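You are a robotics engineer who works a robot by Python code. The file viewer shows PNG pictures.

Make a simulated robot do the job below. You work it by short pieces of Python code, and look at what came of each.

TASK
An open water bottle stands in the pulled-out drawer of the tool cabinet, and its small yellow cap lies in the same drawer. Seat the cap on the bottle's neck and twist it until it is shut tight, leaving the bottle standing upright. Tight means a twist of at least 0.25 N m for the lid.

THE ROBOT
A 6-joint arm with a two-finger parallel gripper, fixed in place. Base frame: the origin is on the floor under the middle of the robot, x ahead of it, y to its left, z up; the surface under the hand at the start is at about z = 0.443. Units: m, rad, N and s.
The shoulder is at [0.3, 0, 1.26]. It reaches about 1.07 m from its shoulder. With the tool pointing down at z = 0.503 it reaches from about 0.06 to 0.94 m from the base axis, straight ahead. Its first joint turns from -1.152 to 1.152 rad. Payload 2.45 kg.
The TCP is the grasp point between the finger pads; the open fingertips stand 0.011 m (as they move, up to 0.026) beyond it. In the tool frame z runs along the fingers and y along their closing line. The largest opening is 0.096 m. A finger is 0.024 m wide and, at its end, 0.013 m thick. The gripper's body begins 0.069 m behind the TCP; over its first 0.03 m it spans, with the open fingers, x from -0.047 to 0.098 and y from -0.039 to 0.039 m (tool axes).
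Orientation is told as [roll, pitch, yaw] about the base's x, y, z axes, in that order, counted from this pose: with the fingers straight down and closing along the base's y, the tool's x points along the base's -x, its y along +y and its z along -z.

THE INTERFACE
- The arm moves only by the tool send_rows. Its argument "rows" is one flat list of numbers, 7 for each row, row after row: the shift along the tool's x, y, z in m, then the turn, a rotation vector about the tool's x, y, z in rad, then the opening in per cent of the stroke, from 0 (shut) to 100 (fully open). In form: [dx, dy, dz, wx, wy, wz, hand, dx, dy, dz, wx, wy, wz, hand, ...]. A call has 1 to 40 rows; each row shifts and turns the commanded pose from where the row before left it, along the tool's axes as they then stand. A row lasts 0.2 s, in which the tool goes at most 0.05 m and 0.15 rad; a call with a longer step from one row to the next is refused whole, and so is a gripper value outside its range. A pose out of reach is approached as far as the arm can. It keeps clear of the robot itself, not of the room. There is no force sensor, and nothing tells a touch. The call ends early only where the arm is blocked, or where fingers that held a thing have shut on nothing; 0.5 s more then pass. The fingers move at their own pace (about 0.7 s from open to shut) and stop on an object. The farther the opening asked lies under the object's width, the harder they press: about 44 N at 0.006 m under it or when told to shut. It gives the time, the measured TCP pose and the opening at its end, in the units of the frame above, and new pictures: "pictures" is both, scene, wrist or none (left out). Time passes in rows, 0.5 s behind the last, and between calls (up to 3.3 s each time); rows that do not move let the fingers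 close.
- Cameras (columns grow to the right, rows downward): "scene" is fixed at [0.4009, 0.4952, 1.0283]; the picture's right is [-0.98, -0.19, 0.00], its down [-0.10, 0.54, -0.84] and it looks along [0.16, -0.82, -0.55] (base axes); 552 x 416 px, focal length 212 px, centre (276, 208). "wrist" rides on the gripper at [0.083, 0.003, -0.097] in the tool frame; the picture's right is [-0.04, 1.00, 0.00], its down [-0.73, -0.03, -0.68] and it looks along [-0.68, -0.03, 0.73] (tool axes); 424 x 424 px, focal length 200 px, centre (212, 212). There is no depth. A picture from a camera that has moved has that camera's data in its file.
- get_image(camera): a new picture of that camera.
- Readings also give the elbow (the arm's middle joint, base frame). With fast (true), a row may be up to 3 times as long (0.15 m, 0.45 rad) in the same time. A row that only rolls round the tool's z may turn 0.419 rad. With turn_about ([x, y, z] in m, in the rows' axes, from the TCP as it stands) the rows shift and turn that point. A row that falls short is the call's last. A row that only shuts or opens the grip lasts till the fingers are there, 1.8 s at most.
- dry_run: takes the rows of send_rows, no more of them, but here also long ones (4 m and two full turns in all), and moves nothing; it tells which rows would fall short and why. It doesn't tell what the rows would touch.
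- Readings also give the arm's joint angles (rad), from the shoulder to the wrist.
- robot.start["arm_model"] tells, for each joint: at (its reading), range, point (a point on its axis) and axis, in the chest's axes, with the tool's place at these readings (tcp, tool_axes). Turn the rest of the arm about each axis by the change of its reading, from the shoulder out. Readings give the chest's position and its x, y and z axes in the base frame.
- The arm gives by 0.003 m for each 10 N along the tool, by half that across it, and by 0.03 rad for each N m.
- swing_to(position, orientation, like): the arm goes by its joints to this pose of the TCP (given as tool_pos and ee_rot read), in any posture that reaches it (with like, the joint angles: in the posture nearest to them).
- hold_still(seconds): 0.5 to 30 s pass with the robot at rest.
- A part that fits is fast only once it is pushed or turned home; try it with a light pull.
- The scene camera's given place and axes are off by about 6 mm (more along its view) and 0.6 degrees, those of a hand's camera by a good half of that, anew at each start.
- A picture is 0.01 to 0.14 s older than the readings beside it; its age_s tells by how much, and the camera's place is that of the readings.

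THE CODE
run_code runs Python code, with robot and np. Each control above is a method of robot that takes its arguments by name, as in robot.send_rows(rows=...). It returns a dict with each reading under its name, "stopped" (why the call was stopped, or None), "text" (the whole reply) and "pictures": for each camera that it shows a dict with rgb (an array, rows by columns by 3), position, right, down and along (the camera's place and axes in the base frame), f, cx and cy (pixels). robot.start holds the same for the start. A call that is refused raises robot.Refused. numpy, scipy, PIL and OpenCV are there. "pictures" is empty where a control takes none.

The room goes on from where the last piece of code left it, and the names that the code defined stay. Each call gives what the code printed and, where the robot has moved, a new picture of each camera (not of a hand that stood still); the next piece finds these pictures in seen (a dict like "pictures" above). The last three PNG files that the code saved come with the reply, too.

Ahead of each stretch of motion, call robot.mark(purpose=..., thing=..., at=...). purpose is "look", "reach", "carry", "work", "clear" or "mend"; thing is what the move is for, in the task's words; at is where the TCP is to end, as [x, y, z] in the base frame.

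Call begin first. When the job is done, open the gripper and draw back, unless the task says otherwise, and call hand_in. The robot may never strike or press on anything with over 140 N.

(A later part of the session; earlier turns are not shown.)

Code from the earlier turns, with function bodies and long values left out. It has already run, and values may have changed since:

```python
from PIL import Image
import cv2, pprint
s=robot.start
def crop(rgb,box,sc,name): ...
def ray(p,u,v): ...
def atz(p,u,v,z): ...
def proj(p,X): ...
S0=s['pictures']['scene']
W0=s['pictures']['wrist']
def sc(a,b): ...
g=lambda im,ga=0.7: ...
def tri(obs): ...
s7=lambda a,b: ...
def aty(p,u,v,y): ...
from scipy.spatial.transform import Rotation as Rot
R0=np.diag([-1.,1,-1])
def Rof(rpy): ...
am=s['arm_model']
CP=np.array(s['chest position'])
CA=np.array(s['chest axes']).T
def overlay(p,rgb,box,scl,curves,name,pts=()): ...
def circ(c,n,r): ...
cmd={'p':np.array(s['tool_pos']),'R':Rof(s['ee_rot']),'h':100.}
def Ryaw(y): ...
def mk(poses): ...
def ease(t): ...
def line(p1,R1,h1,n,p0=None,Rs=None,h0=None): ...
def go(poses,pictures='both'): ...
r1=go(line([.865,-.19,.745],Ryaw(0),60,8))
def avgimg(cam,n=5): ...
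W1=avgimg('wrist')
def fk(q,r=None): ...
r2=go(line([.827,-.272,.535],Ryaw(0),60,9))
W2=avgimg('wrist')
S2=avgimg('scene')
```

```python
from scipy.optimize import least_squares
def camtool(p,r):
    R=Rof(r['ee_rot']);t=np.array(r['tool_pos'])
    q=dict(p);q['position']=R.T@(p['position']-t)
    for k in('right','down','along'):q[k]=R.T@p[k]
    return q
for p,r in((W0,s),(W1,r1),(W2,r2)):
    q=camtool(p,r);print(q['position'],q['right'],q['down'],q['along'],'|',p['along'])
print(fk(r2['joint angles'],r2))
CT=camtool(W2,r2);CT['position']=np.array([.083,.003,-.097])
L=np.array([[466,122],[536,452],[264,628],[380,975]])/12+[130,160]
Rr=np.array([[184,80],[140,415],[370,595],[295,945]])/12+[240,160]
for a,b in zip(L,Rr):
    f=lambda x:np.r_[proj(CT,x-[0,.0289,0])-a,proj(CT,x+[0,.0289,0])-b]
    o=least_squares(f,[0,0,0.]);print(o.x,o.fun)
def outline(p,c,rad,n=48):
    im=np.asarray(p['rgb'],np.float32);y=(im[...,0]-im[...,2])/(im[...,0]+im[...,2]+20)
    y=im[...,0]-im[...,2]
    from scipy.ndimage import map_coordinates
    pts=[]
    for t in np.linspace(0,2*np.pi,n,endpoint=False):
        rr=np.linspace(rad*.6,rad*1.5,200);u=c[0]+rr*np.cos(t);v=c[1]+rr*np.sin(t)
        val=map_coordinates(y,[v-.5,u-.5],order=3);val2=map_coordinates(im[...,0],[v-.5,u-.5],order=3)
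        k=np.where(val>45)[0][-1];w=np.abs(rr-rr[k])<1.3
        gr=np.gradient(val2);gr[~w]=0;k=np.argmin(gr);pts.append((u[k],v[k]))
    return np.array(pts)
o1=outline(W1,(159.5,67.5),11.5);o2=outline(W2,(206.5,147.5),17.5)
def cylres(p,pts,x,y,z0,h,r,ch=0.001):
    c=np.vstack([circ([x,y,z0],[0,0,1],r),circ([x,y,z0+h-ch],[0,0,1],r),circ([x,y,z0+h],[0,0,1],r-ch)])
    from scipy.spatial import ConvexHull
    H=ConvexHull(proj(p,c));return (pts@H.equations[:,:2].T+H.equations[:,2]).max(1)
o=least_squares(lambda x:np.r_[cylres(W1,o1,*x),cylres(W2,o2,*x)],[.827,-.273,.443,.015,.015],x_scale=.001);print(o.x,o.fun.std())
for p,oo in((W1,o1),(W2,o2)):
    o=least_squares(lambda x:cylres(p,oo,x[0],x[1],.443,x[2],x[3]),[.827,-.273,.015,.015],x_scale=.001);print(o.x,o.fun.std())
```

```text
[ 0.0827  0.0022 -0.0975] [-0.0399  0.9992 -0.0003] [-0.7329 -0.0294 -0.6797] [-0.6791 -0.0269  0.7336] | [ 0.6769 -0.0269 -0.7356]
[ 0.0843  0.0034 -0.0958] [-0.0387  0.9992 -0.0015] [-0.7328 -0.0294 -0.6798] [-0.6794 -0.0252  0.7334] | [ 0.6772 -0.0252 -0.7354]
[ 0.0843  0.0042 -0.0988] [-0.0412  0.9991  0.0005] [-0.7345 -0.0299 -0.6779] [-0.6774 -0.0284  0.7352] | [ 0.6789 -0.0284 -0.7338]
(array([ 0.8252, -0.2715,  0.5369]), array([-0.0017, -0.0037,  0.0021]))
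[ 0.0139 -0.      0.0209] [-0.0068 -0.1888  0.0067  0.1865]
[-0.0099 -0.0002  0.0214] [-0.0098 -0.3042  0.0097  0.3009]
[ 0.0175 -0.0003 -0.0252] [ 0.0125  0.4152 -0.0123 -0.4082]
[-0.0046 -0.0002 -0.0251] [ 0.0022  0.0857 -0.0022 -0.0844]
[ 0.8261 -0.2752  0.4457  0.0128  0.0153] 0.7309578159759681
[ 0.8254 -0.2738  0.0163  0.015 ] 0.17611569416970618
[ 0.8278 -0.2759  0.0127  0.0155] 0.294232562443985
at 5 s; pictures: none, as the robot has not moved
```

```python
qs=[camtool(p,r) for p,r in((W0,s),(W1,r1),(W2,r2))]
M=np.mean([np.c_[q['right'],q['down'],q['along']] for q in qs],0);U,_,Vt=np.linalg.svd(M);M=U@Vt
CT=dict(position=np.array([.083,.003,-.097]),right=M[:,0],down=M[:,1],along=M[:,2],f=200.1,cx=212.,cy=212.)
def camat(pos,R,rgb=None,C=None):
    C=CT if C is None else C
    q=dict(C);q['position']=np.array(pos)+R@C['position'];q['rgb']=rgb
    for k in('right','down','along'):q[k]=R@C[k]
    return q
C2=camat(cmd['p'],cmd['R'],W2['rgb'])
for z0 in(.441,.443,.446):
    o=least_squares(lambda x:cylres(C2,o2,x[0],x[1],z0,x[2],x[3]),[.827,-.273,.015,.015],x_scale=.001);print(z0,o.x,o.fun.std())
r3=go(line([.829,-.277,.478],Ryaw(0),50,5))
W3=avgimg('wrist');S3=avgimg('scene')
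crop(g(W3['rgb']),(140,130,290,260),7,'a.png')
crop(g(S3['rgb']),(180,130,260,230),10,'b.png')
```

```text
0.441 [ 0.8301 -0.2774  0.0128  0.0156] 0.29402949382582266
0.443 [ 0.8292 -0.2773  0.0127  0.0155] 0.2940294938264791
0.446 [ 0.8278 -0.2772  0.0125  0.0152] 0.2940294938264907
t: 6.1
tool_pos: [0.8284, -0.278, 0.4779]
ee_rot: [0.0, 0.0, 0.0]
finger_gap: 0.048
joint angles: [0.485, 0.485, 0.0, 0.709, 0.0, -1.192, -0.485]
elbow: [0.5153, -0.1167, 0.8855]
joints allow a turn about the tool's z of: [3.491, -2.443]
chest position: [0.3016, -0.0006, 1.2591]
chest axes: [[1.0, 0.0, -0.0019], [0.0, 1.0, 0.0003], [0.0019, -0.0003, 1.0]]
stopped None | meas-cmd [-0.0006 -0.001  -0.0001] [0. 0. 0.]
wrist [array([ 0.7452, -0.2748,  0.5761]), array([ 0.7452, -0.2748,  0.5761])]
scene [array([0.4009, 0.4952, 1.0283]), array([0.4009, 0.4952, 1.0283])]
at 6 s; pictures: scene, wrist, a.png, b.png
```

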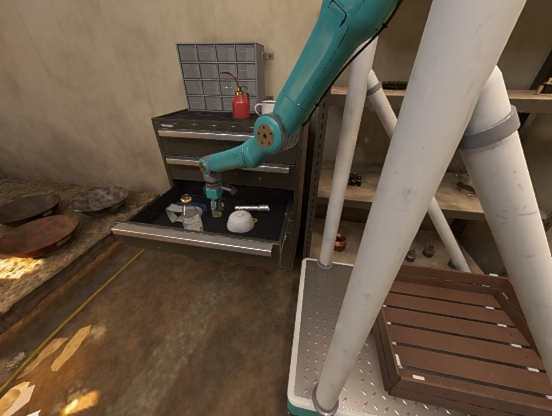

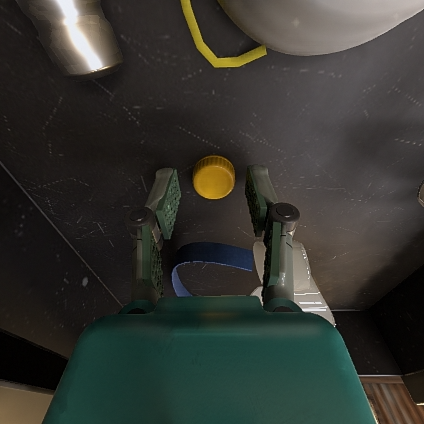

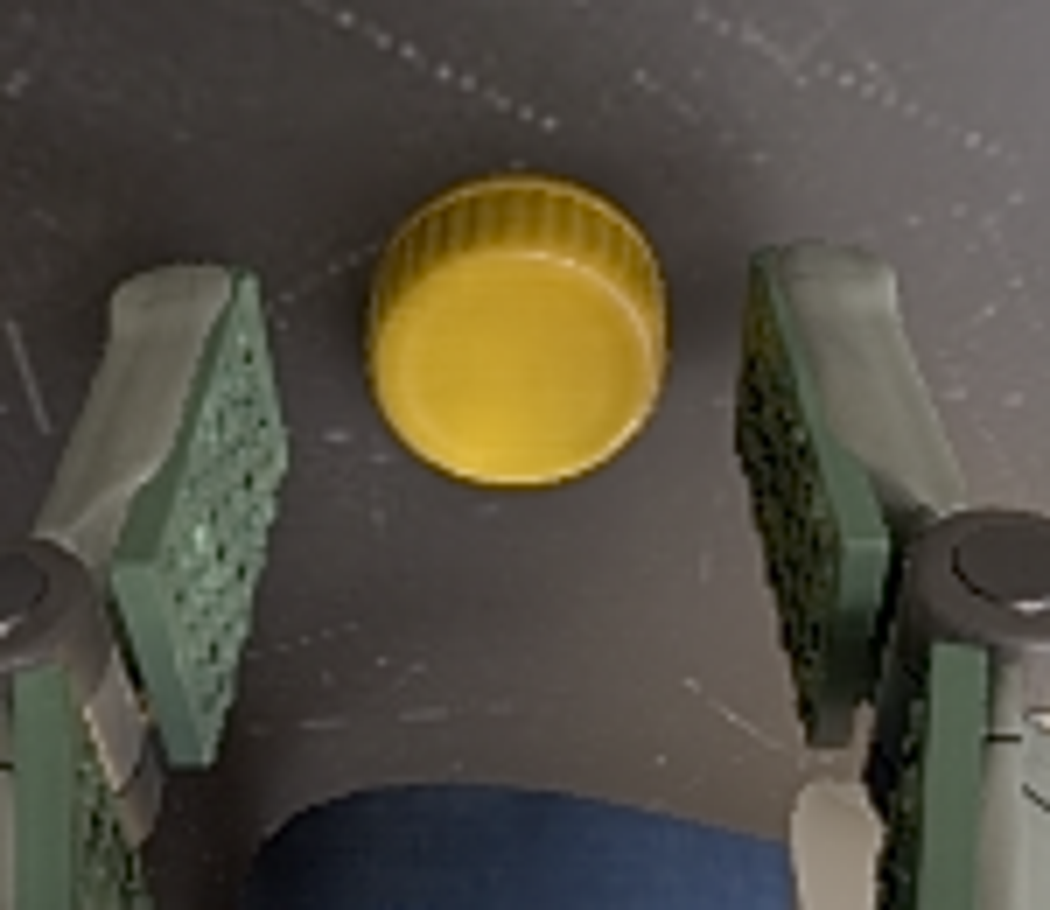

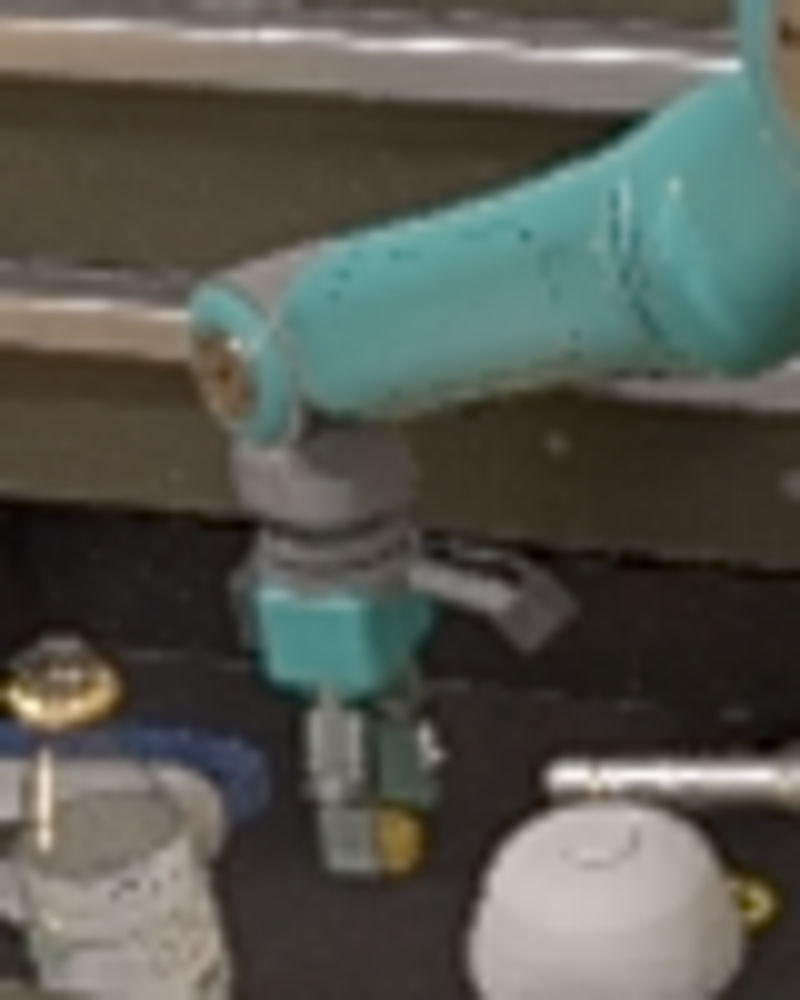

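```python
o3=outline(W3,(214,177),22)
C3=camat(cmd['p'],cmd['R'],W3['rgb'])
o=least_squares(lambda x:np.r_[cylres(C2,o2,*x),cylres(C3,o3,*x)],[.829,-.277,.443,.013,.0155],x_scale=.001);print(o.x,o.fun.std())
o=least_squares(lambda x:np.r_[cylres(W2,o2,*x),cylres(W3,o3,*x)],[.829,-.277,.443,.013,.0155],x_scale=.001);print(o.x,o.fun.std())
for z0 in(.441,.443,.446):
    o=least_squares(lambda x:cylres(C3,o3,x[0],x[1],z0,x[2],x[3]),[.827,-.273,.015,.015],x_scale=.001);print(z0,o.x,o.fun.std())
L=np.array([[256,275],[290,450],[152,565],[212,767]])/7+[140,130]
Rr=np.array([[752,255],[733,435],[845,540],[808,745]])/7+[140,130]
for a,b in zip(L,Rr):
    f=lambda x:np.r_[proj(CT,x-[0,.024,0])-a,proj(CT,x+[0,.024,0])-b]
    o=least_squares(f,[0,0,0.]);print(o.x,o.fun)
# floor height by plane warp of scratches
def ortho(p,z,x0=.76,x1=.87,y0=-.37,y1=-.18,res=.0005):
    xs,ys=np.meshgrid(np.arange(x0,x1,res),np.arange(y0,y1,res),indexing='ij')
    uv=proj(p,np.c_[xs.ravel(),ys.ravel(),np.full(xs.size,z)]).reshape(*xs.shape,2).astype(np.float32)-.5
    return cv2.remap(np.asarray(p['rgb'],np.float32),uv[...,0],uv[...,1],cv2.INTER_CUBIC)
A=ortho(C2,.443);B=ortho(C3,.443)
Image.fromarray(g(np.clip(np.vstack([A,B]),0,255)).astype(np.uint8)).resize((380*2,440*2)).save('a.png')
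hp=lambda a:(lambda x:cv2.GaussianBlur(x,(0,0),1.5)-cv2.GaussianBlur(x,(0,0),5))(a.mean(2))
a,b=hp(A),hp(B)
for i,j in[(60,70),(60,150),(70,240),(80,320),(110,60),(120,320)]:
    t=a[i-25:i+25,j-30:j+30];rr=cv2.matchTemplate(b[i-35:i+35,j-40:j+40],t,cv2.TM_CCOEFF_NORMED);k=np.unravel_index(rr.argmax(),rr.shape);print(i,j,k[0]-10,k[1]-10,rr.max())
```

```text
[ 0.83   -0.2762  0.4406  0.0134  0.0154] 0.9726792321181292
[ 0.8266 -0.2761  0.4458  0.0131  0.0149] 0.6000586533184629
0.441 [ 0.8292 -0.2754  0.0141  0.015 ] 0.5875955950201763
0.443 [ 0.828  -0.2754  0.0139  0.0148] 0.587595595019939
0.446 [ 0.8261 -0.2754  0.0136  0.0144] 0.587595595020071
[0.013  0.0001 0.0227] [-0.006  -0.1702  0.006   0.1686]
[-0.0095  0.0001  0.024 ] [-0.0018 -0.0549  0.0017  0.0544]
[ 0.0183 -0.0001 -0.0249] [-0.009  -0.3009  0.0089  0.2969]
[-0.0042 -0.0001 -0.0242] [-0.0121 -0.4615  0.0119  0.4562]
60 70 -1 4 0.9769162
60 150 -1 4 0.93186986
70 240 -1 3 0.962158
80 320 -1 2 0.85104454
110 60 -2 4 0.80219007
120 320 -2 2 0.9035254
at 6 s; pictures: a.png
```

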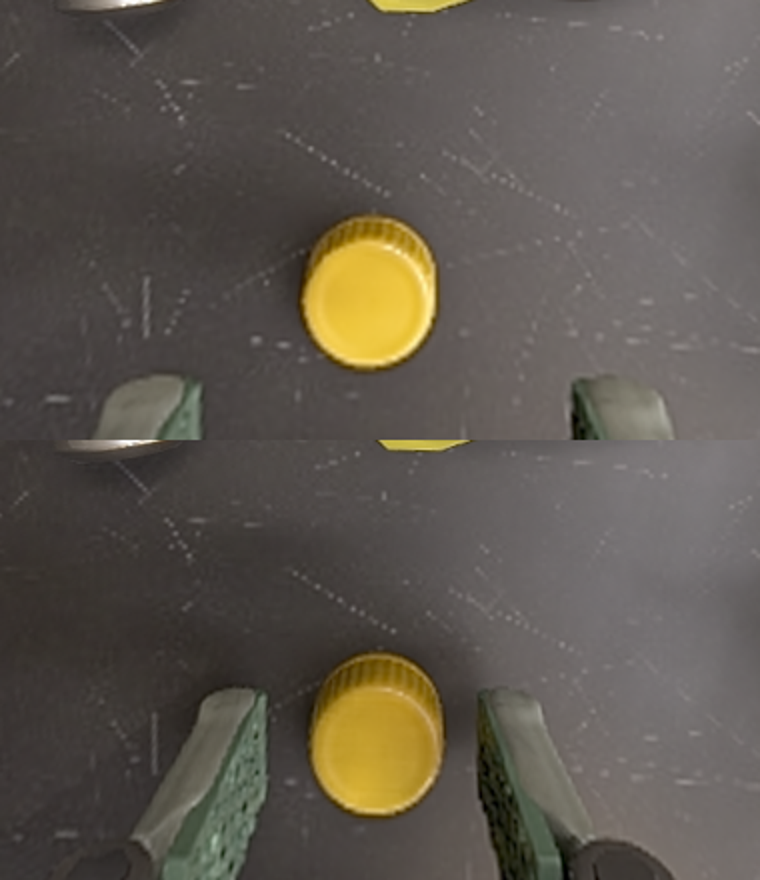

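```python
pg=np.array([.8287,-.2757,.4703])
r4=go(line(pg,Ryaw(0),50,2)+[(pg,Ryaw(0),0)]+[(pg,Ryaw(0),0)])
W4=avgimg('wrist');S4=avgimg('scene')
crop(g(W4['rgb']),(140,130,290,260),7,'a.png')
crop(g(S4['rgb']),(180,130,260,230),10,'b.png')
```

```text
t: 7.9
tool_pos: [0.8298, -0.2755, 0.4698]
ee_rot: [0.002, 0.003, 0.0]
finger_gap: 0.0318
joint angles: [0.482, 0.503, 0.0, 0.658, 0.0, -1.159, -0.482]
elbow: [0.5245, -0.1146, 0.8892]
joints allow a turn about the tool's z of: [3.491, -2.443]
chest position: [0.3016, -0.0006, 1.2591]
chest axes: [[1.0, 0.0, -0.0018], [0.0, 1.0, 0.0003], [0.0018, -0.0003, 1.0]]
stopped None | meas-cmd [ 0.0011  0.0002 -0.0005] [ 0.002  0.003 -0.   ]
wrist [array([ 0.7463, -0.2729,  0.5674]), array([ 0.7463, -0.2729,  0.5674])]
scene [array([0.4009, 0.4952, 1.0283]), array([0.4009, 0.4952, 1.0283])]
at 8 s; pictures: scene, wrist, a.png, b.png
```

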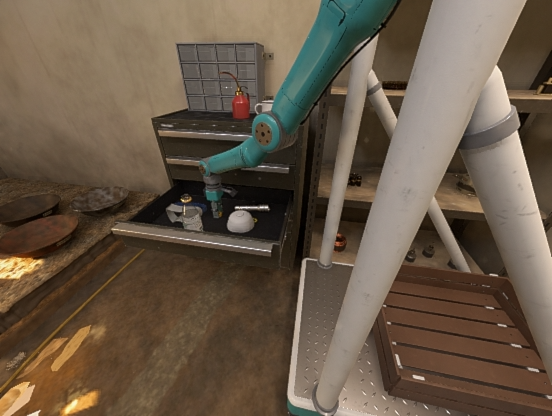

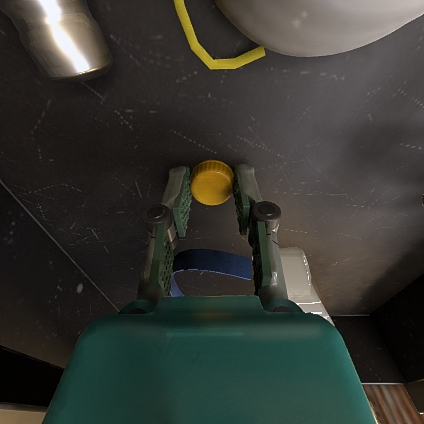

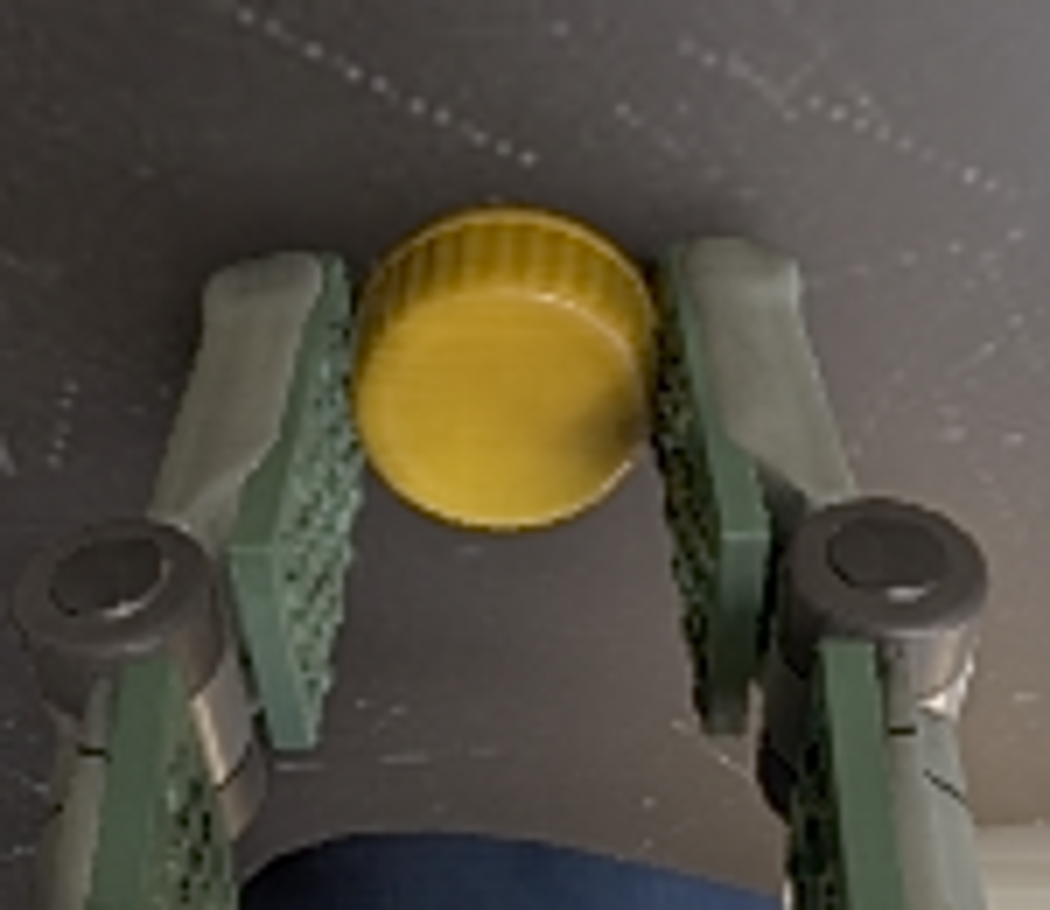

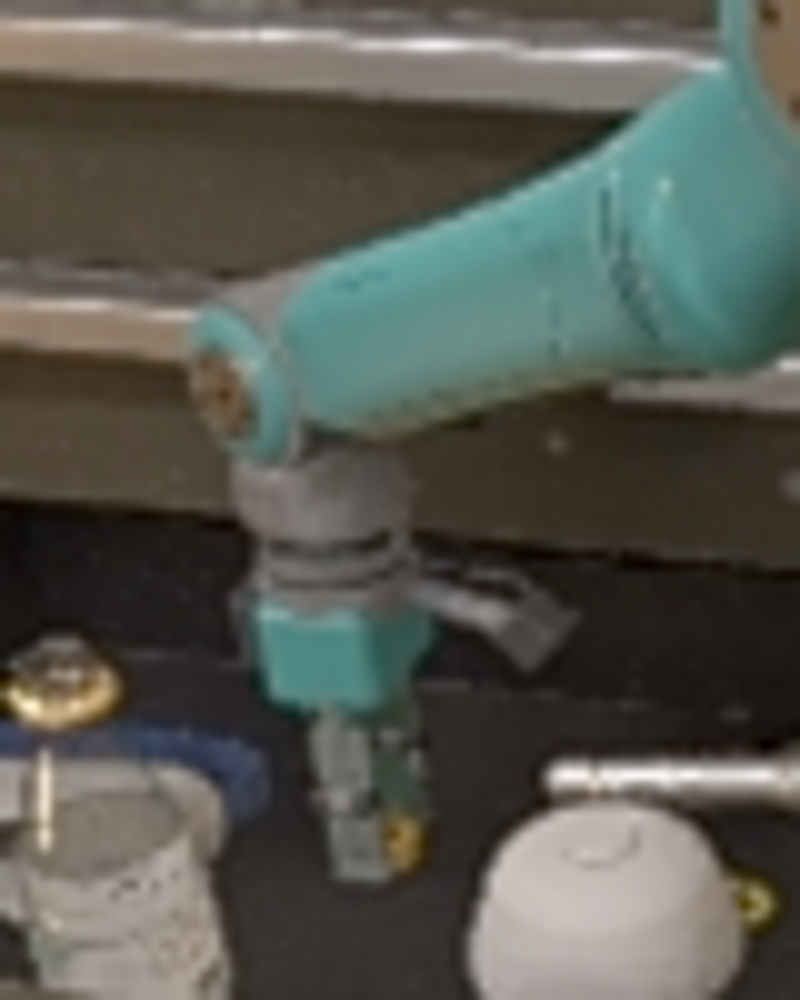

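```python
def bez(Ps,t):
    Ps=[np.array(p,float) for p in Ps]
    while len(Ps)>1: Ps=[a+(b-a)*t for a,b in zip(Ps,Ps[1:])]
    return Ps[0]
Ps=[pg,[.829,-.272,.58],[.83,-.225,.745],[.833,-.125,.735]]
n=14
yaws=np.r_[0,0,0,0,.04,.14,np.arange(1,8)*.145+.14,1.25]
poses=[(bez(Ps,ease((i+1)/n)),Ryaw(yaws[i]),0) for i in range(n)]
for (p,_,_),y in zip(poses,yaws): print(p,round(y,2),'cam y',round(p[1]-.1*np.sin(y)-.02,3))
print(robot.dry_run(rows=mk(poses+[(np.array([.837,-.083,.72]),Ryaw(2.7),0),(np.array([.837,-.083,.66]),Ryaw(2.7),0),(np.array([.837,-.083,.66]),Ryaw(0),0),(np.array([.837,-.083,.66]),Ryaw(-3.),0)]))['text'])
print(np.linalg.norm(np.diff([p for p,_,_ in poses],axis=0),axis=1))
```

```text
[ 0.8287 -0.2755  0.4751] 0.0 cam y -0.296
[ 0.8288 -0.2747  0.489 ] 0.0 cam y -0.295
[ 0.8288 -0.2726  0.5111] 0.0 cam y -0.293
[ 0.829  -0.2683  0.5403] 0.0 cam y -0.288
[ 0.8292 -0.2612  0.5746] 0.04 cam y -0.285
[ 0.8295 -0.2506  0.6115] 0.14 cam y -0.285
[ 0.8298 -0.2365  0.6475] 0.29 cam y -0.285
[ 0.8303 -0.219   0.6795] 0.43 cam y -0.281
[ 0.8309 -0.1992  0.7048] 0.57 cam y -0.274
[ 0.8314 -0.1783  0.7221] 0.72 cam y -0.264
[ 0.832  -0.1582  0.7316] 0.86 cam y -0.254
[ 0.8325 -0.1411  0.7351] 1.01 cam y -0.246
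[ 0.8329 -0.1293  0.7353] 1.15 cam y -0.241
[ 0.833 -0.125  0.735] 1.25 cam y -0.24
every row is in reach
[0.0139 0.0222 0.0295 0.0351 0.0383 0.0387 0.0364 0.0322 0.0271 0.0222
 0.0174 0.0118 0.0044]
at 8 s; pictures: scene, wrist
```

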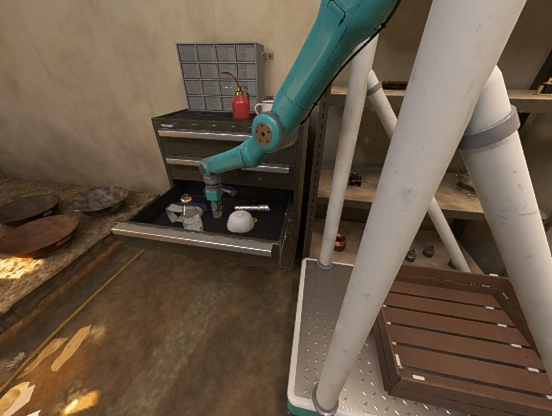

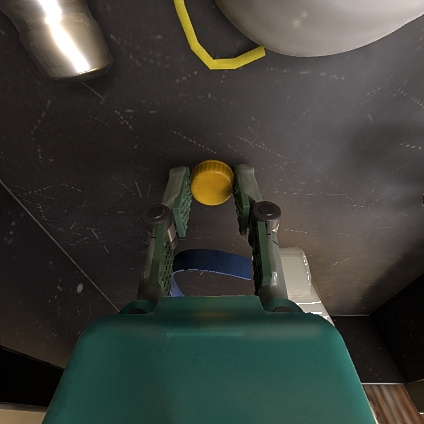

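```python
Ps=[pg,[.829,-.272,.59],[.83,-.22,.77],[.836,-.085,.745]]
poses=[(bez(Ps,ease((i+1)/n)),Ryaw(yaws[i]),0) for i in range(n)]
print(np.array([p for p,_,_ in poses]),np.linalg.norm(np.diff([p for p,_,_ in poses],axis=0),axis=1))
robot.mark(purpose='carry',thing='yellow cap',at=[0.837,-0.083,0.675])
r5=go(poses)
W5=avgimg('wrist');S5=avgimg('scene');C5=camat(cmd['p'],cmd['R'],W5['rgb'])
crop(g(W5['rgb']),(140,70,290,230),6,'a.png')
crop(g(S5['rgb']),(140,130,240,240),9,'b.png')
```

```text
[[ 0.8287 -0.2755  0.4756]
 [ 0.8288 -0.2746  0.4907]
 [ 0.8288 -0.2723  0.5148]
 [ 0.829  -0.2675  0.5465]
 [ 0.8292 -0.2593  0.5838]
 [ 0.8296 -0.2468  0.6235]
 [ 0.8302 -0.2296  0.6619]
 [ 0.831  -0.2079  0.6954]
 [ 0.8319 -0.1828  0.7212]
 [ 0.833  -0.1558  0.7378]
 [ 0.8341 -0.1294  0.7457]
 [ 0.835  -0.1067  0.7473]
 [ 0.8357 -0.0909  0.746 ]
 [ 0.836  -0.085   0.745 ]] [0.0152 0.0242 0.0321 0.0382 0.0416 0.0421 0.0399 0.036  0.0317 0.0276
 0.0228 0.0159 0.0059]
t: 11.2
tool_pos: [0.8357, -0.0828, 0.7465]
ee_rot: [-0.002, 0.0, 1.252]
finger_gap: 0.0318
joint angles: [0.154, 0.283, 0.0, 1.714, 0.0, -1.995, -1.405]
elbow: [0.4625, -0.0244, 0.8433]
joints allow a turn about the tool's z of: [4.363, -1.571]
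chest position: [0.3016, -0.0002, 1.2591]
chest axes: [[1.0, 0.0, -0.0018], [0.0, 1.0, 0.0], [0.0018, 0.0, 1.0]]
stopped None | meas-cmd [-0.0003  0.0022  0.0015] [-0.0006 -0.0019  0.002 ]
wrist [array([ 0.8065, -0.1603,  0.8439]), array([ 0.8065, -0.1603,  0.8439])]
scene [array([0.4009, 0.4952, 1.0283]), array([0.4009, 0.4952, 1.0283])]
at 11 s; pictures: scene, wrist, a.png, b.png
```

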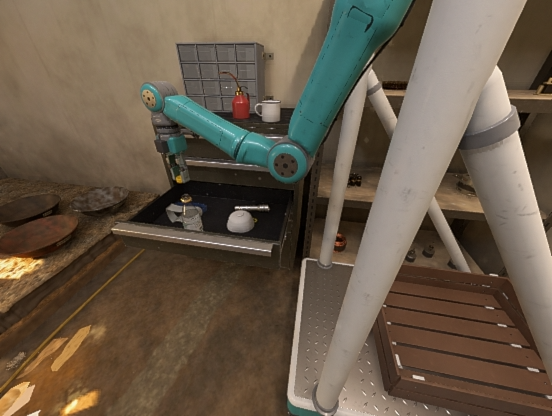

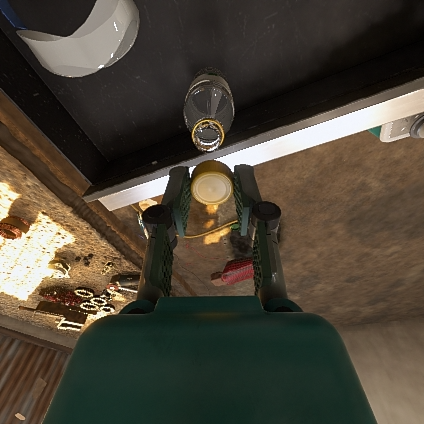

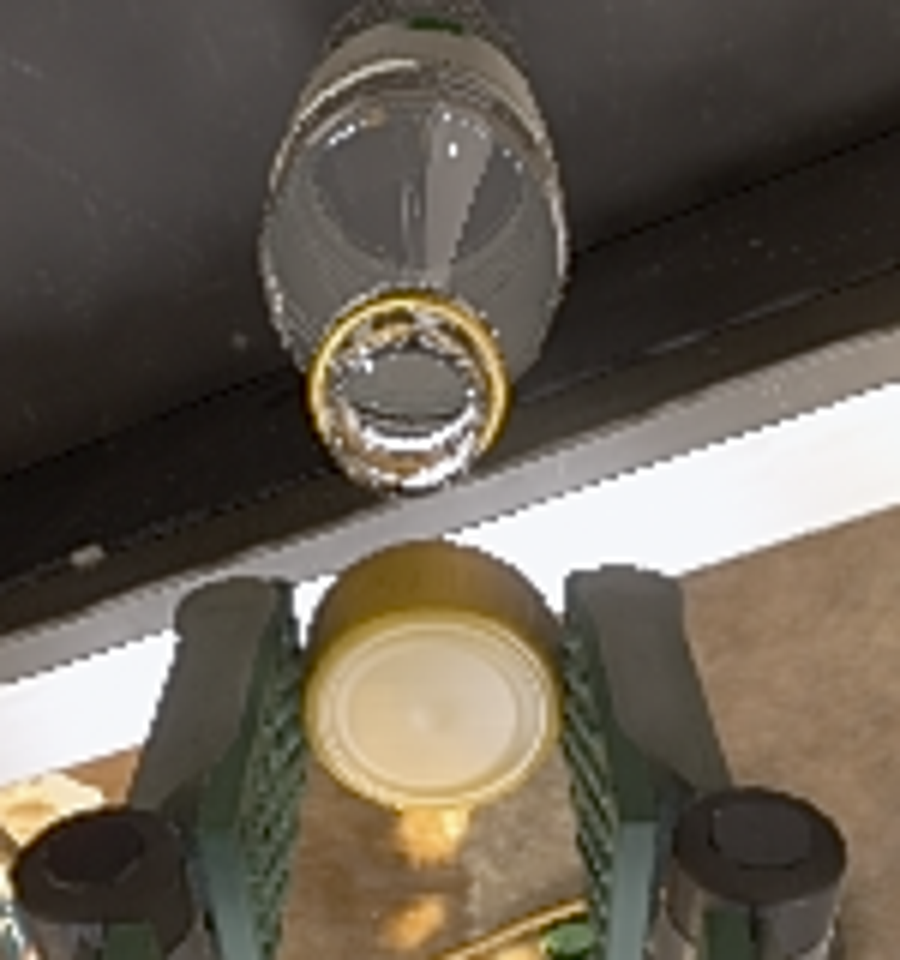

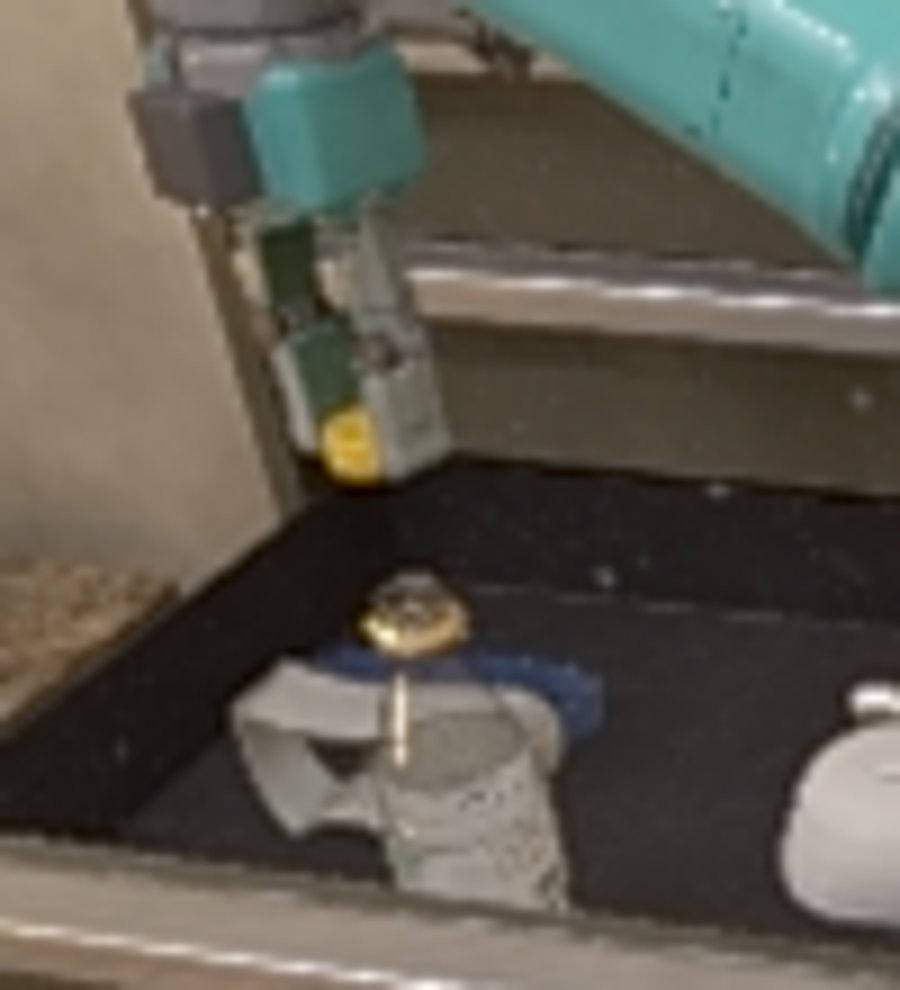

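```python
from scipy.ndimage import map_coordinates
def ringpts(p,c,r,angs,dr=0.004):
    im=np.asarray(p['rgb'],np.float32);Y=im[...,0]-im[...,2];out=[]
    for t in angs:
        rr=np.linspace(r-dr,r+dr,81);X=np.c_[c[0]+rr*np.cos(t),c[1]+rr*np.sin(t),np.full(81,c[2])]
        uv=proj(p,X);val=map_coordinates(Y,[uv[:,1]-.5,uv[:,0]-.5],order=3)
        w=np.clip(val-val.max()*.5,0,None)
        if val.max()>40: out.append((uv*w[:,None]).sum(0)/w.sum())
    return np.array(out)
def facing(p,c,half=1.8,n=40):
    a=np.arctan2(p['position'][1]-c[1],p['position'][0]-c[0]);return np.linspace(a-half,a+half,n)
def ringres(p,pts,x,y,z,r):
    X=np.array([atz(p,u,v,z) for u,v in pts]);return (np.hypot(X[:,0]-x,X[:,1]-y)-r)*1000
print(tri([(W1,250+730/9,30+645/9),(W5,140+408/6,70+388/6)]))
c0=tri([(W1,250+730/9,30+645/9),(W5,140+408/6,70+388/6)])[0]
g1=ringpts(W1,c0,.0148,facing(W1,c0));g5=ringpts(W5,c0,.0148,facing(W5,c0))
o=least_squares(lambda x:np.r_[ringres(W1,g1,*x),ringres(W5,g5,*x)],[*c0,.015],x_scale=.001);print(o.x,o.fun.std());N=o.x
for p,gp in((W1,g1),(W5,g5),(C5,g5)):
  for z in (.636,.642):
    o=least_squares(lambda x:ringres(p,gp,x[0],x[1],z,x[2]),[*c0[:2],.015],x_scale=.001);print(z,o.x,o.fun.std())
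Z=[0,0,1]
cur=[(circ(N[:3],Z,N[3]),'red'),(circ(N[:3]+[0,0,.013],Z,.013),'cyan')]
overlay(W5,g(W5['rgb']),(180,108,236,164),16,cur,'a.png')
overlay(W1,g(W1['rgb']),(302,73,360,131),16,cur,'b.png')
crop(g(W5['rgb']),(180,152,244,216),14,'c.png')
```

```text
(array([ 0.8358, -0.0871,  0.6463]), [array([-2.3,  2.3]), array([2.2, 0.6])])
[ 0.8376 -0.084   0.6423  0.0155] 1.1636622205443934
0.636 [ 0.8379 -0.0801  0.0157] 0.14087602653322323
0.642 [ 0.8363 -0.0833  0.0153] 0.13676885374799455
0.636 [ 0.8397 -0.0829  0.0158] 0.33008287574735334
0.642 [ 0.8388 -0.0851  0.0154] 0.32055667442711394
0.636 [ 0.8402 -0.086   0.0157] 0.3266659129909126
0.642 [ 0.8392 -0.0883  0.0152] 0.317151371835919
at 11 s; pictures: a.png, b.png, c.png
```

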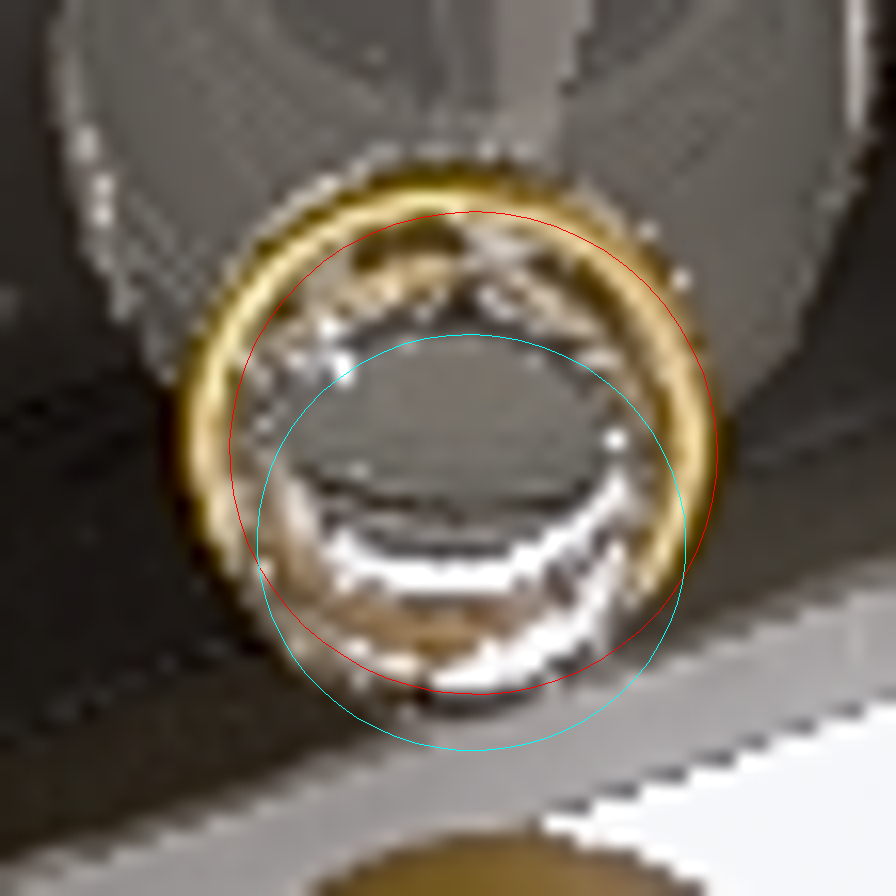

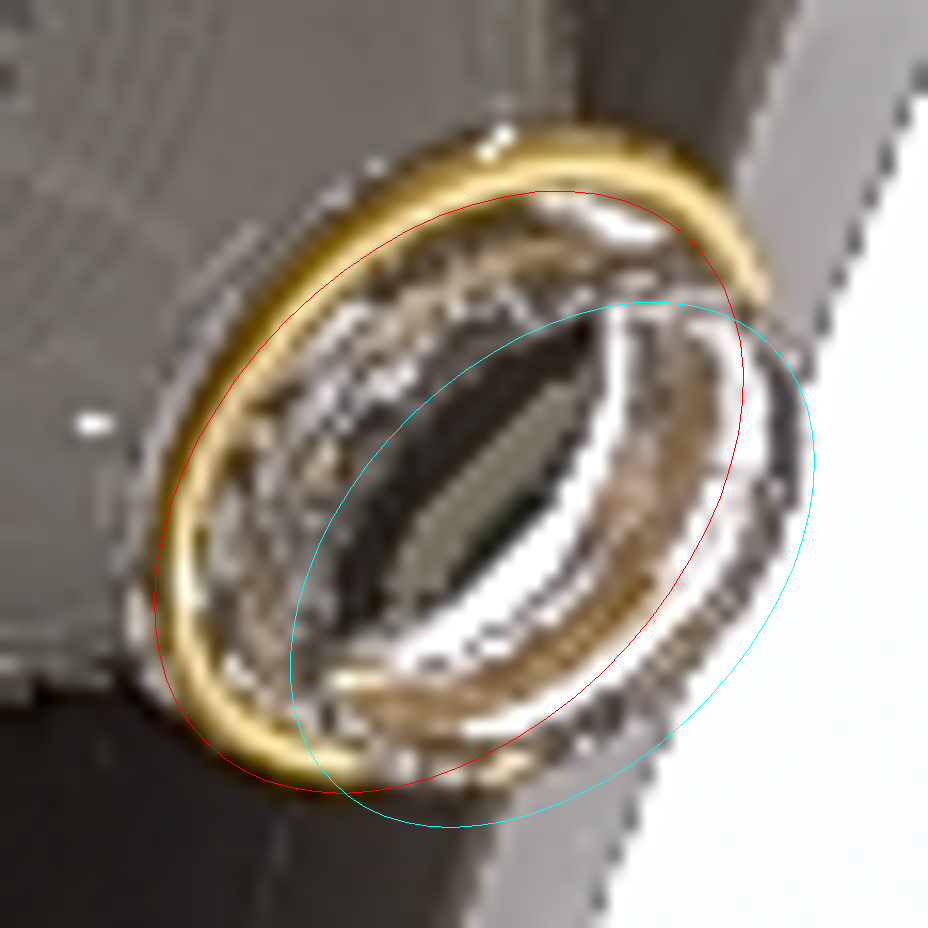

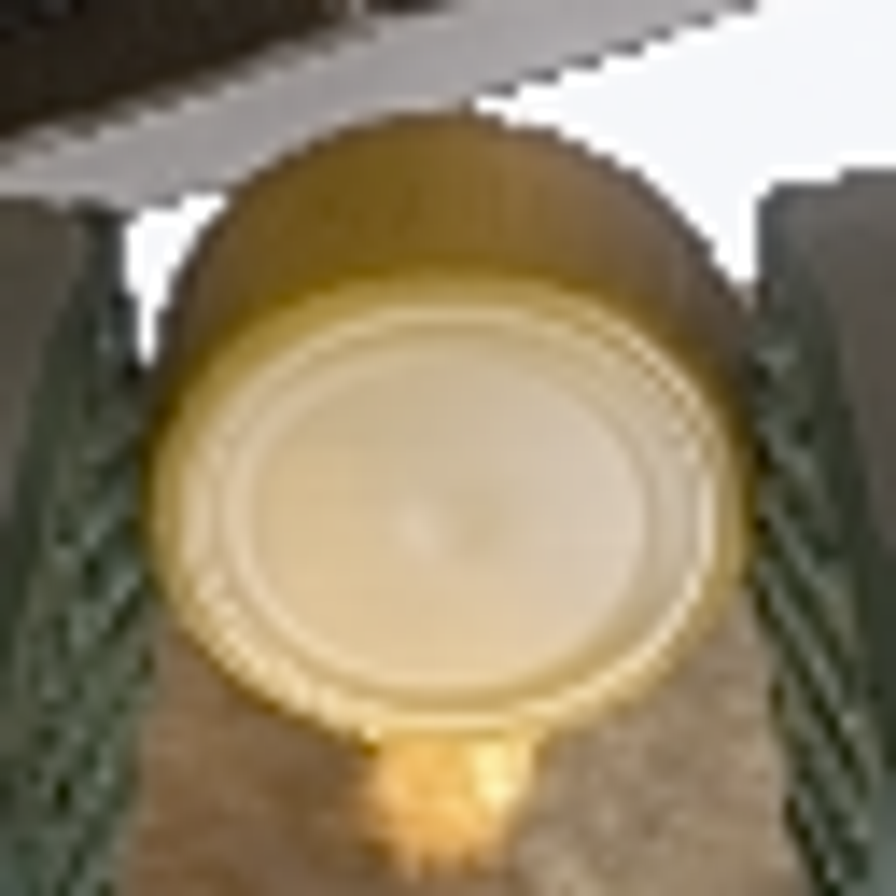

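```python
p0=cmd['p'].copy();p1=np.array([.838,-.086,.715])
dy=np.r_[.1,[.146]*9,.076];ys=1.25+np.cumsum(dy);print(ys[-1])
poses=[(p0+(p1-p0)*ease((i+1)/len(ys)),Ryaw(y),0) for i,y in enumerate(ys)]
r6=go(poses);yaw0=ys[-1]
W6=avgimg('wrist');S6=avgimg('scene');C6=camat(cmd['p'],cmd['R'],W6['rgb'])
crop(g(W6['rgb']),(140,70,290,230),6,'a.png')
crop(g(S6['rgb']),(140,130,240,240),9,'b.png')
```

```text
2.74
t: 13.9
tool_pos: [0.8382, -0.0851, 0.716]
ee_rot: [-0.002, 0.002, 2.742]
finger_gap: 0.0318
joint angles: [0.159, 0.269, 0.0, 1.655, 0.002, -1.92, -2.901]
elbow: [0.4559, -0.0256, 0.8426]
joints allow a turn about the tool's z of: [5.76, 0.0]
chest position: [0.3016, -0.0002, 1.2591]
chest axes: [[1.0, 0.0, -0.0018], [0.0, 1.0, 0.0], [0.0018, 0.0, 1.0]]
stopped None | meas-cmd [0.0002 0.0009 0.001 ] [ 0.0011 -0.0026  0.002 ]
wrist [array([ 0.9125, -0.1207,  0.8137]), array([ 0.9125, -0.1207,  0.8137])]
scene [array([0.4009, 0.4952, 1.0283]), array([0.4009, 0.4952, 1.0283])]
at 14 s; pictures: scene, wrist, a.png, b.png
```

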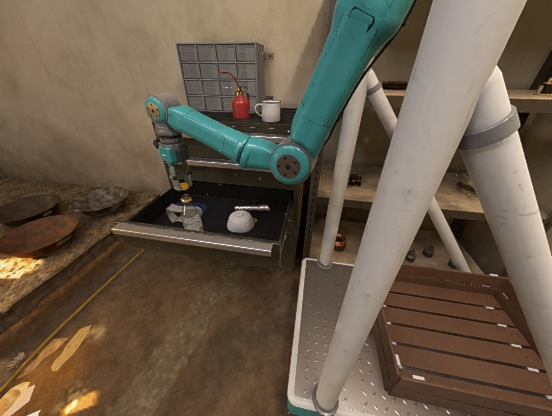

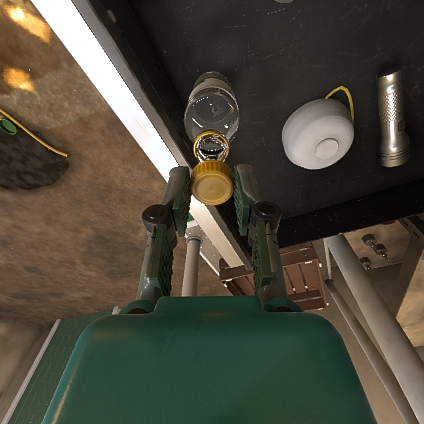

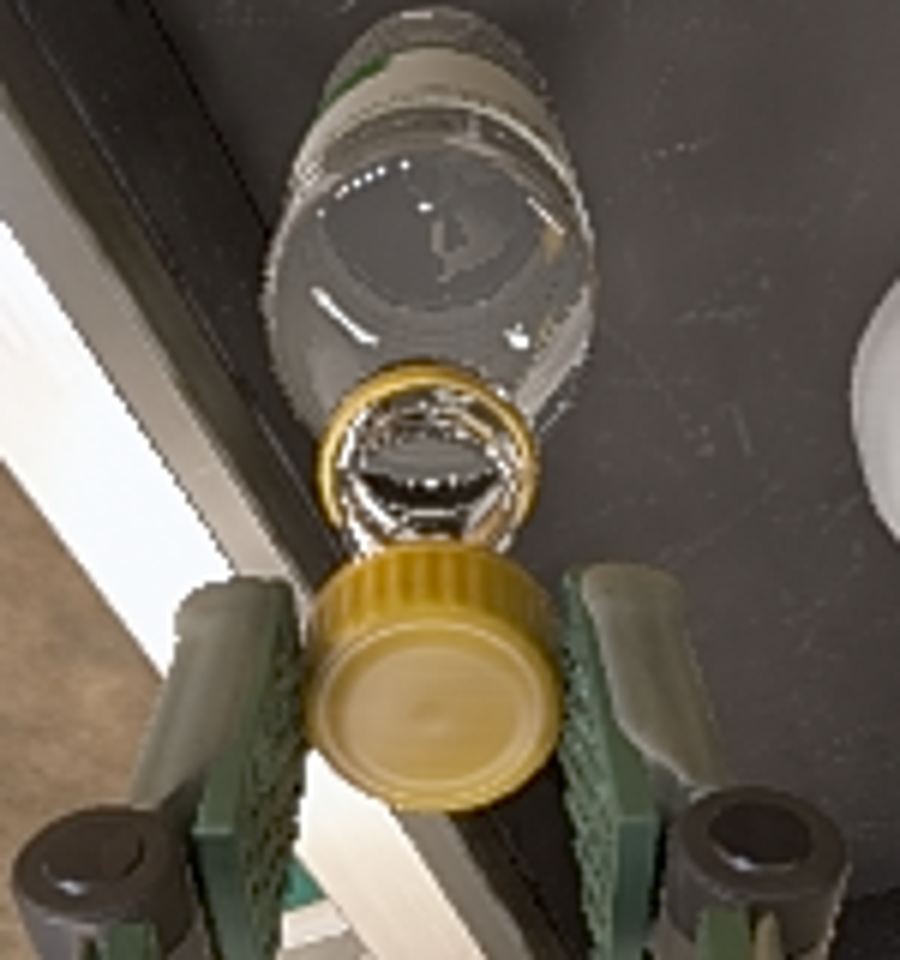

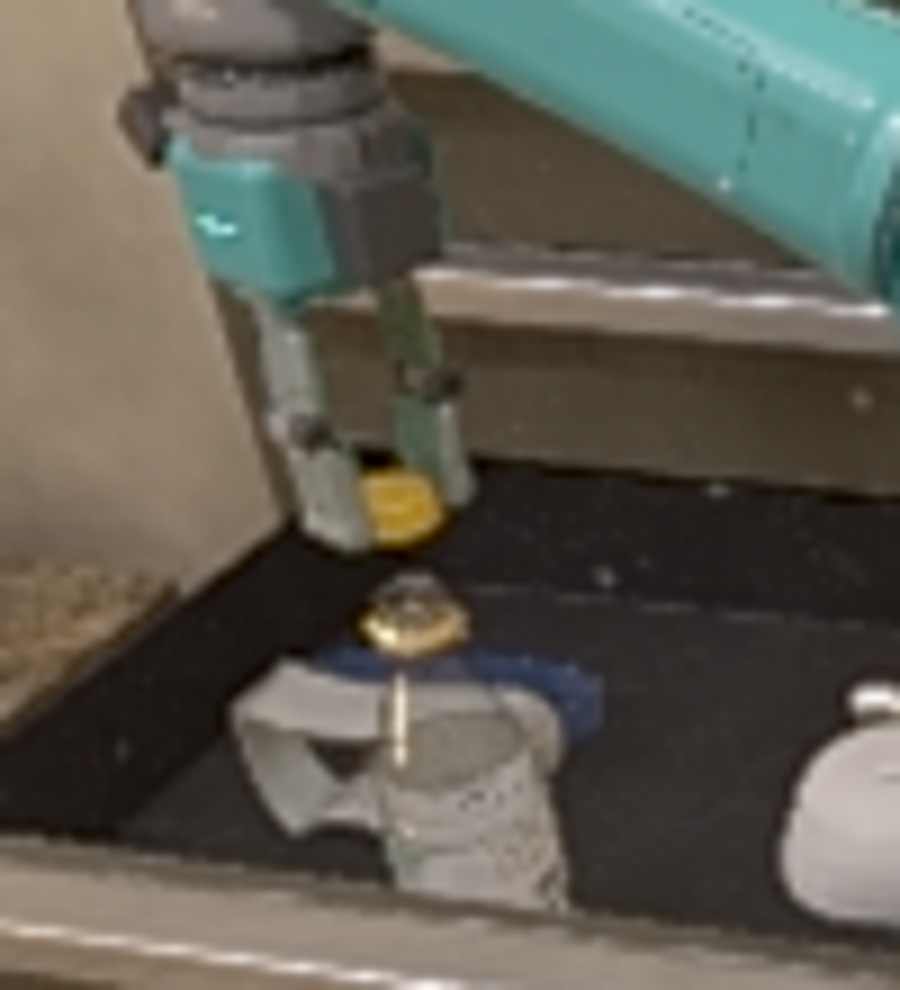

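```python
c0=np.array([.838,-.084,.641])
def getring(p,z=.641,half=1.75):
    c=c0.copy();c[2]=z
    for it,dr in enumerate((.005,.003,.0025)):
        gp=ringpts(p,c,.0153,facing(p,c,half),dr)
        o=least_squares(lambda x:ringres(p,gp,x[0],x[1],z,x[2]),[*c[:2],.015],x_scale=.001,loss='soft_l1',f_scale=.2);c[:2]=o.x[:2]
    print(o.x,o.fun.std(),len(gp));return gp
g1=getring(W1);g5=getring(W5);g6=getring(W6)
for p in(W6,C6):
  for z in (.636,.639,.642):
    o=least_squares(lambda x:ringres(p,g6,x[0],x[1],z,x[2]),[*c0[:2],.015],x_scale=.001);print(z,o.x,o.fun.std())
def pert(p,d):
    q=dict(p);M=np.c_[p['right'],p['down'],p['along']];q['position']=p['position']+M@d[:3];M=M@Rot.from_rotvec(d[3:6]).as_matrix()
    q['right'],q['down'],q['along']=M.T;return q
def BA(x,views):
    he=x[4:10];res=[he[:3]/.002,he[3:]/.004]
    for i,(p,gp) in enumerate(views):
        d=x[10+6*i:16+6*i];res+=[d[:3]/.0005,d[3:]/.001,ringres(pert(pert(p,d),he),gp,*x[:4])/.5]
    return np.concatenate(res)
views=[(W1,g1),(W5,g5),(W6,g6)]
o=least_squares(BA,np.r_[c0,.0153,np.zeros(6+18)],args=(views,),x_scale=.001);print(o.x[:10],'\n',o.x[10:].reshape(-1,6));print(np.sqrt(np.diag(np.linalg.inv(o.jac.T@o.jac)))[:10])
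he=o.x[4:10]
# cap in tool frame
o4=outline(W4,(212,183),22.5,72);o6=outline(W4,(212,183),22.5,72)
keep=np.abs(o4[:,0]-212)<18
for C in(CT,pert(CT,he)):
  Cz=camat([0,0,0],Ryaw(0),C=C)
  for r in(.0152,.0155,.0159):
    oo=least_squares(lambda x:np.r_[cylres(Cz,o4[keep],*x,r),cylres(Cz,np.array([[180+150/14,152+510/14],[180+752/14,152+500/14]]),*x,r)*3],[0,0,-.027,.013],x_scale=.001);print(r,oo.x,oo.fun.std())
overlay(W6,g(W6['rgb']),(180,120,244,216),11,[],'a.png')
```

```text
[ 0.8365 -0.0828  0.0154] 0.14090249653673897 40
[ 0.8389 -0.085   0.0154] 0.11334931513431681 40
[ 0.8389 -0.0852  0.0152] 0.0961327709066031 40
0.636 [ 0.8368 -0.0841  0.0157] 0.09885883669593287
0.639 [ 0.8381 -0.0848  0.0154] 0.09718986365098742
0.642 [ 0.8394 -0.0854  0.0152] 0.09552089060603366
0.636 [ 0.8377 -0.0847  0.0156] 0.09941728730025931
0.639 [ 0.839  -0.0853  0.0153] 0.09772267444854972
0.642 [ 0.8403 -0.0859  0.015 ] 0.09602806159684871
[ 0.8384 -0.0848  0.6452  0.015   0.0001  0.0015  0.0014 -0.0012 -0.0008
  0.0025] 
 [[-0.      0.0003  0.0002 -0.0003 -0.0001  0.0001]
 [ 0.0003 -0.0004 -0.0001  0.0003  0.0002  0.0001]
 [-0.0002  0.0002 -0.0001 -0.0001 -0.0002 -0.0001]]
[0.0004 0.0005 0.0027 0.0001 0.0008 0.0015 0.0016 0.0037 0.0037 0.0036]
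0.0152 [ 0.0053 -0.0003 -0.0392  0.0173] 1.417744350191185
0.0155 [ 0.0071 -0.0003 -0.0419  0.0176] 1.4177443497967737
0.0159 [ 0.0094 -0.0004 -0.0455  0.0181] 1.4177442847539572
0.0152 [ 0.0076 -0.0003 -0.0391  0.0173] 1.4217222380275987
0.0155 [ 0.0093 -0.0003 -0.0418  0.0177] 1.4217222335345496
0.0159 [ 0.0116 -0.0004 -0.0454  0.0181] 1.4217222247296981
at 14 s; pictures: a.png
```

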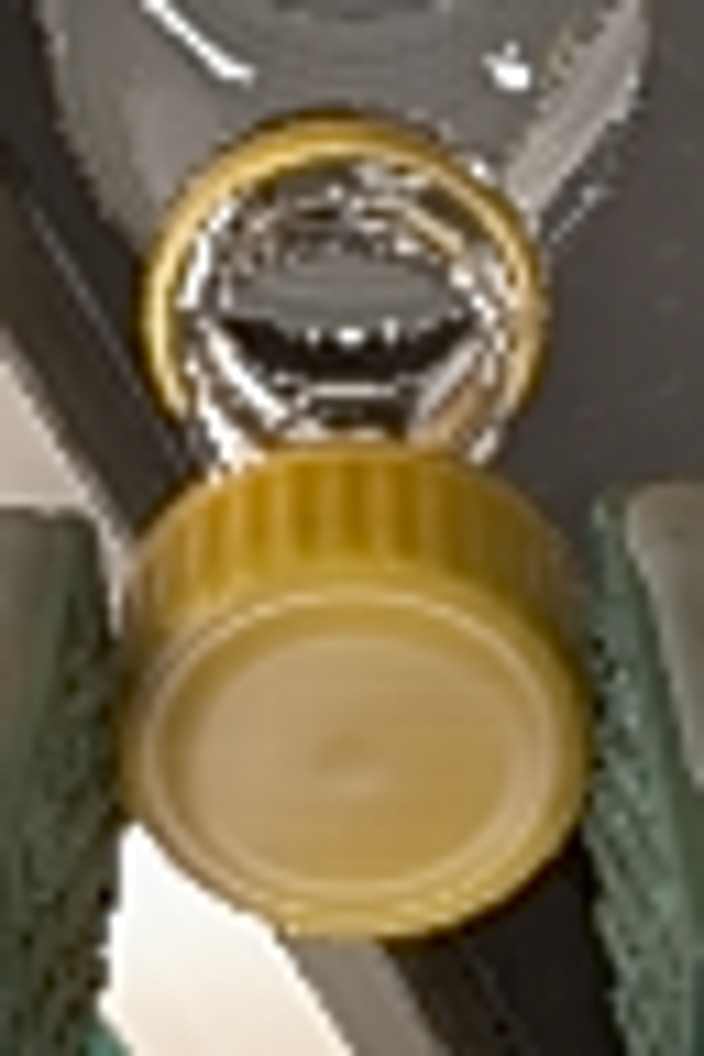

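```python
hp_=np.array([(440,108),(300,145),(200,245),(600,158),(700,240),(148,510),(753,510),(450,738),(250,672),(650,668)])/14+[180,152]
Cz=camat([0,0,0],Ryaw(0))
for z0 in(-.026,-.0275,-.029):
    oo=least_squares(lambda x:cylres(Cz,hp_,x[0],x[1],z0,x[2],x[3]),[0,0,.013,.015],x_scale=.001);print(z0,oo.x,oo.fun.std())
r7=go(line([.839,-.0852,.6865],Ryaw(yaw0),0,4))
W7=avgimg('wrist');S7=avgimg('scene');C7=camat(cmd['p'],cmd['R'],W7['rgb'])
g7=getring(W7,half=1.3)
for p in(W7,C7):
  for z in (.638,.641,.644):
    o=least_squares(lambda x:ringres(p,g7,x[0],x[1],z,x[2]),[*c0[:2],.015],x_scale=.001);print(z,o.x,o.fun.std())
crop(g(W7['rgb']),(170,120,254,216),11,'a.png')
crop(g(S7['rgb']),(160,170,220,235),14,'b.png')
```

```text
-0.026 [-0.0024 -0.0001  0.0129  0.0147] 0.261989474274522
-0.0275 [-0.0014 -0.0002  0.0131  0.0148] 0.26198947427451486
-0.029 [-0.0004 -0.0002  0.0132  0.015 ] 0.26198947427452923
t: 15.1
tool_pos: [0.8392, -0.0846, 0.6885]
ee_rot: [-0.002, 0.002, 2.74]
finger_gap: 0.0318
joint angles: [0.157, 0.258, 0.0, 1.599, 0.002, -1.852, -2.897]
elbow: [0.4486, -0.022, 0.8393]
joints allow a turn about the tool's z of: [5.76, 0.0]
chest position: [0.3016, -0.0002, 1.2591]
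chest axes: [[1.0, 0.0, -0.0018], [0.0, 1.0, 0.0], [0.0018, 0.0, 1.0]]
stopped None | meas-cmd [0.0002 0.0006 0.002 ] [ 0.0011 -0.0026  0.    ]
wrist [array([ 0.914 , -0.1204,  0.7862]), array([ 0.914 , -0.1204,  0.7862])]
scene [array([0.4009, 0.4952, 1.0283]), array([0.4009, 0.4952, 1.0283])]
[ 0.8395 -0.0846  0.0151] 0.12146152722161191 40
0.638 [ 0.8379 -0.0838  0.0155] 0.12393198327066247
0.641 [ 0.8395 -0.0846  0.0151] 0.12142323867004688
0.644 [ 0.841  -0.0853  0.0148] 0.11891449406942146
0.638 [ 0.8387 -0.0847  0.0152] 0.12450338016470701
0.641 [ 0.8403 -0.0854  0.0149] 0.12193630016131875
0.644 [ 0.8418 -0.0862  0.0146] 0.11936922015791167
at 15 s; pictures: scene, wrist, a.png, b.png
```

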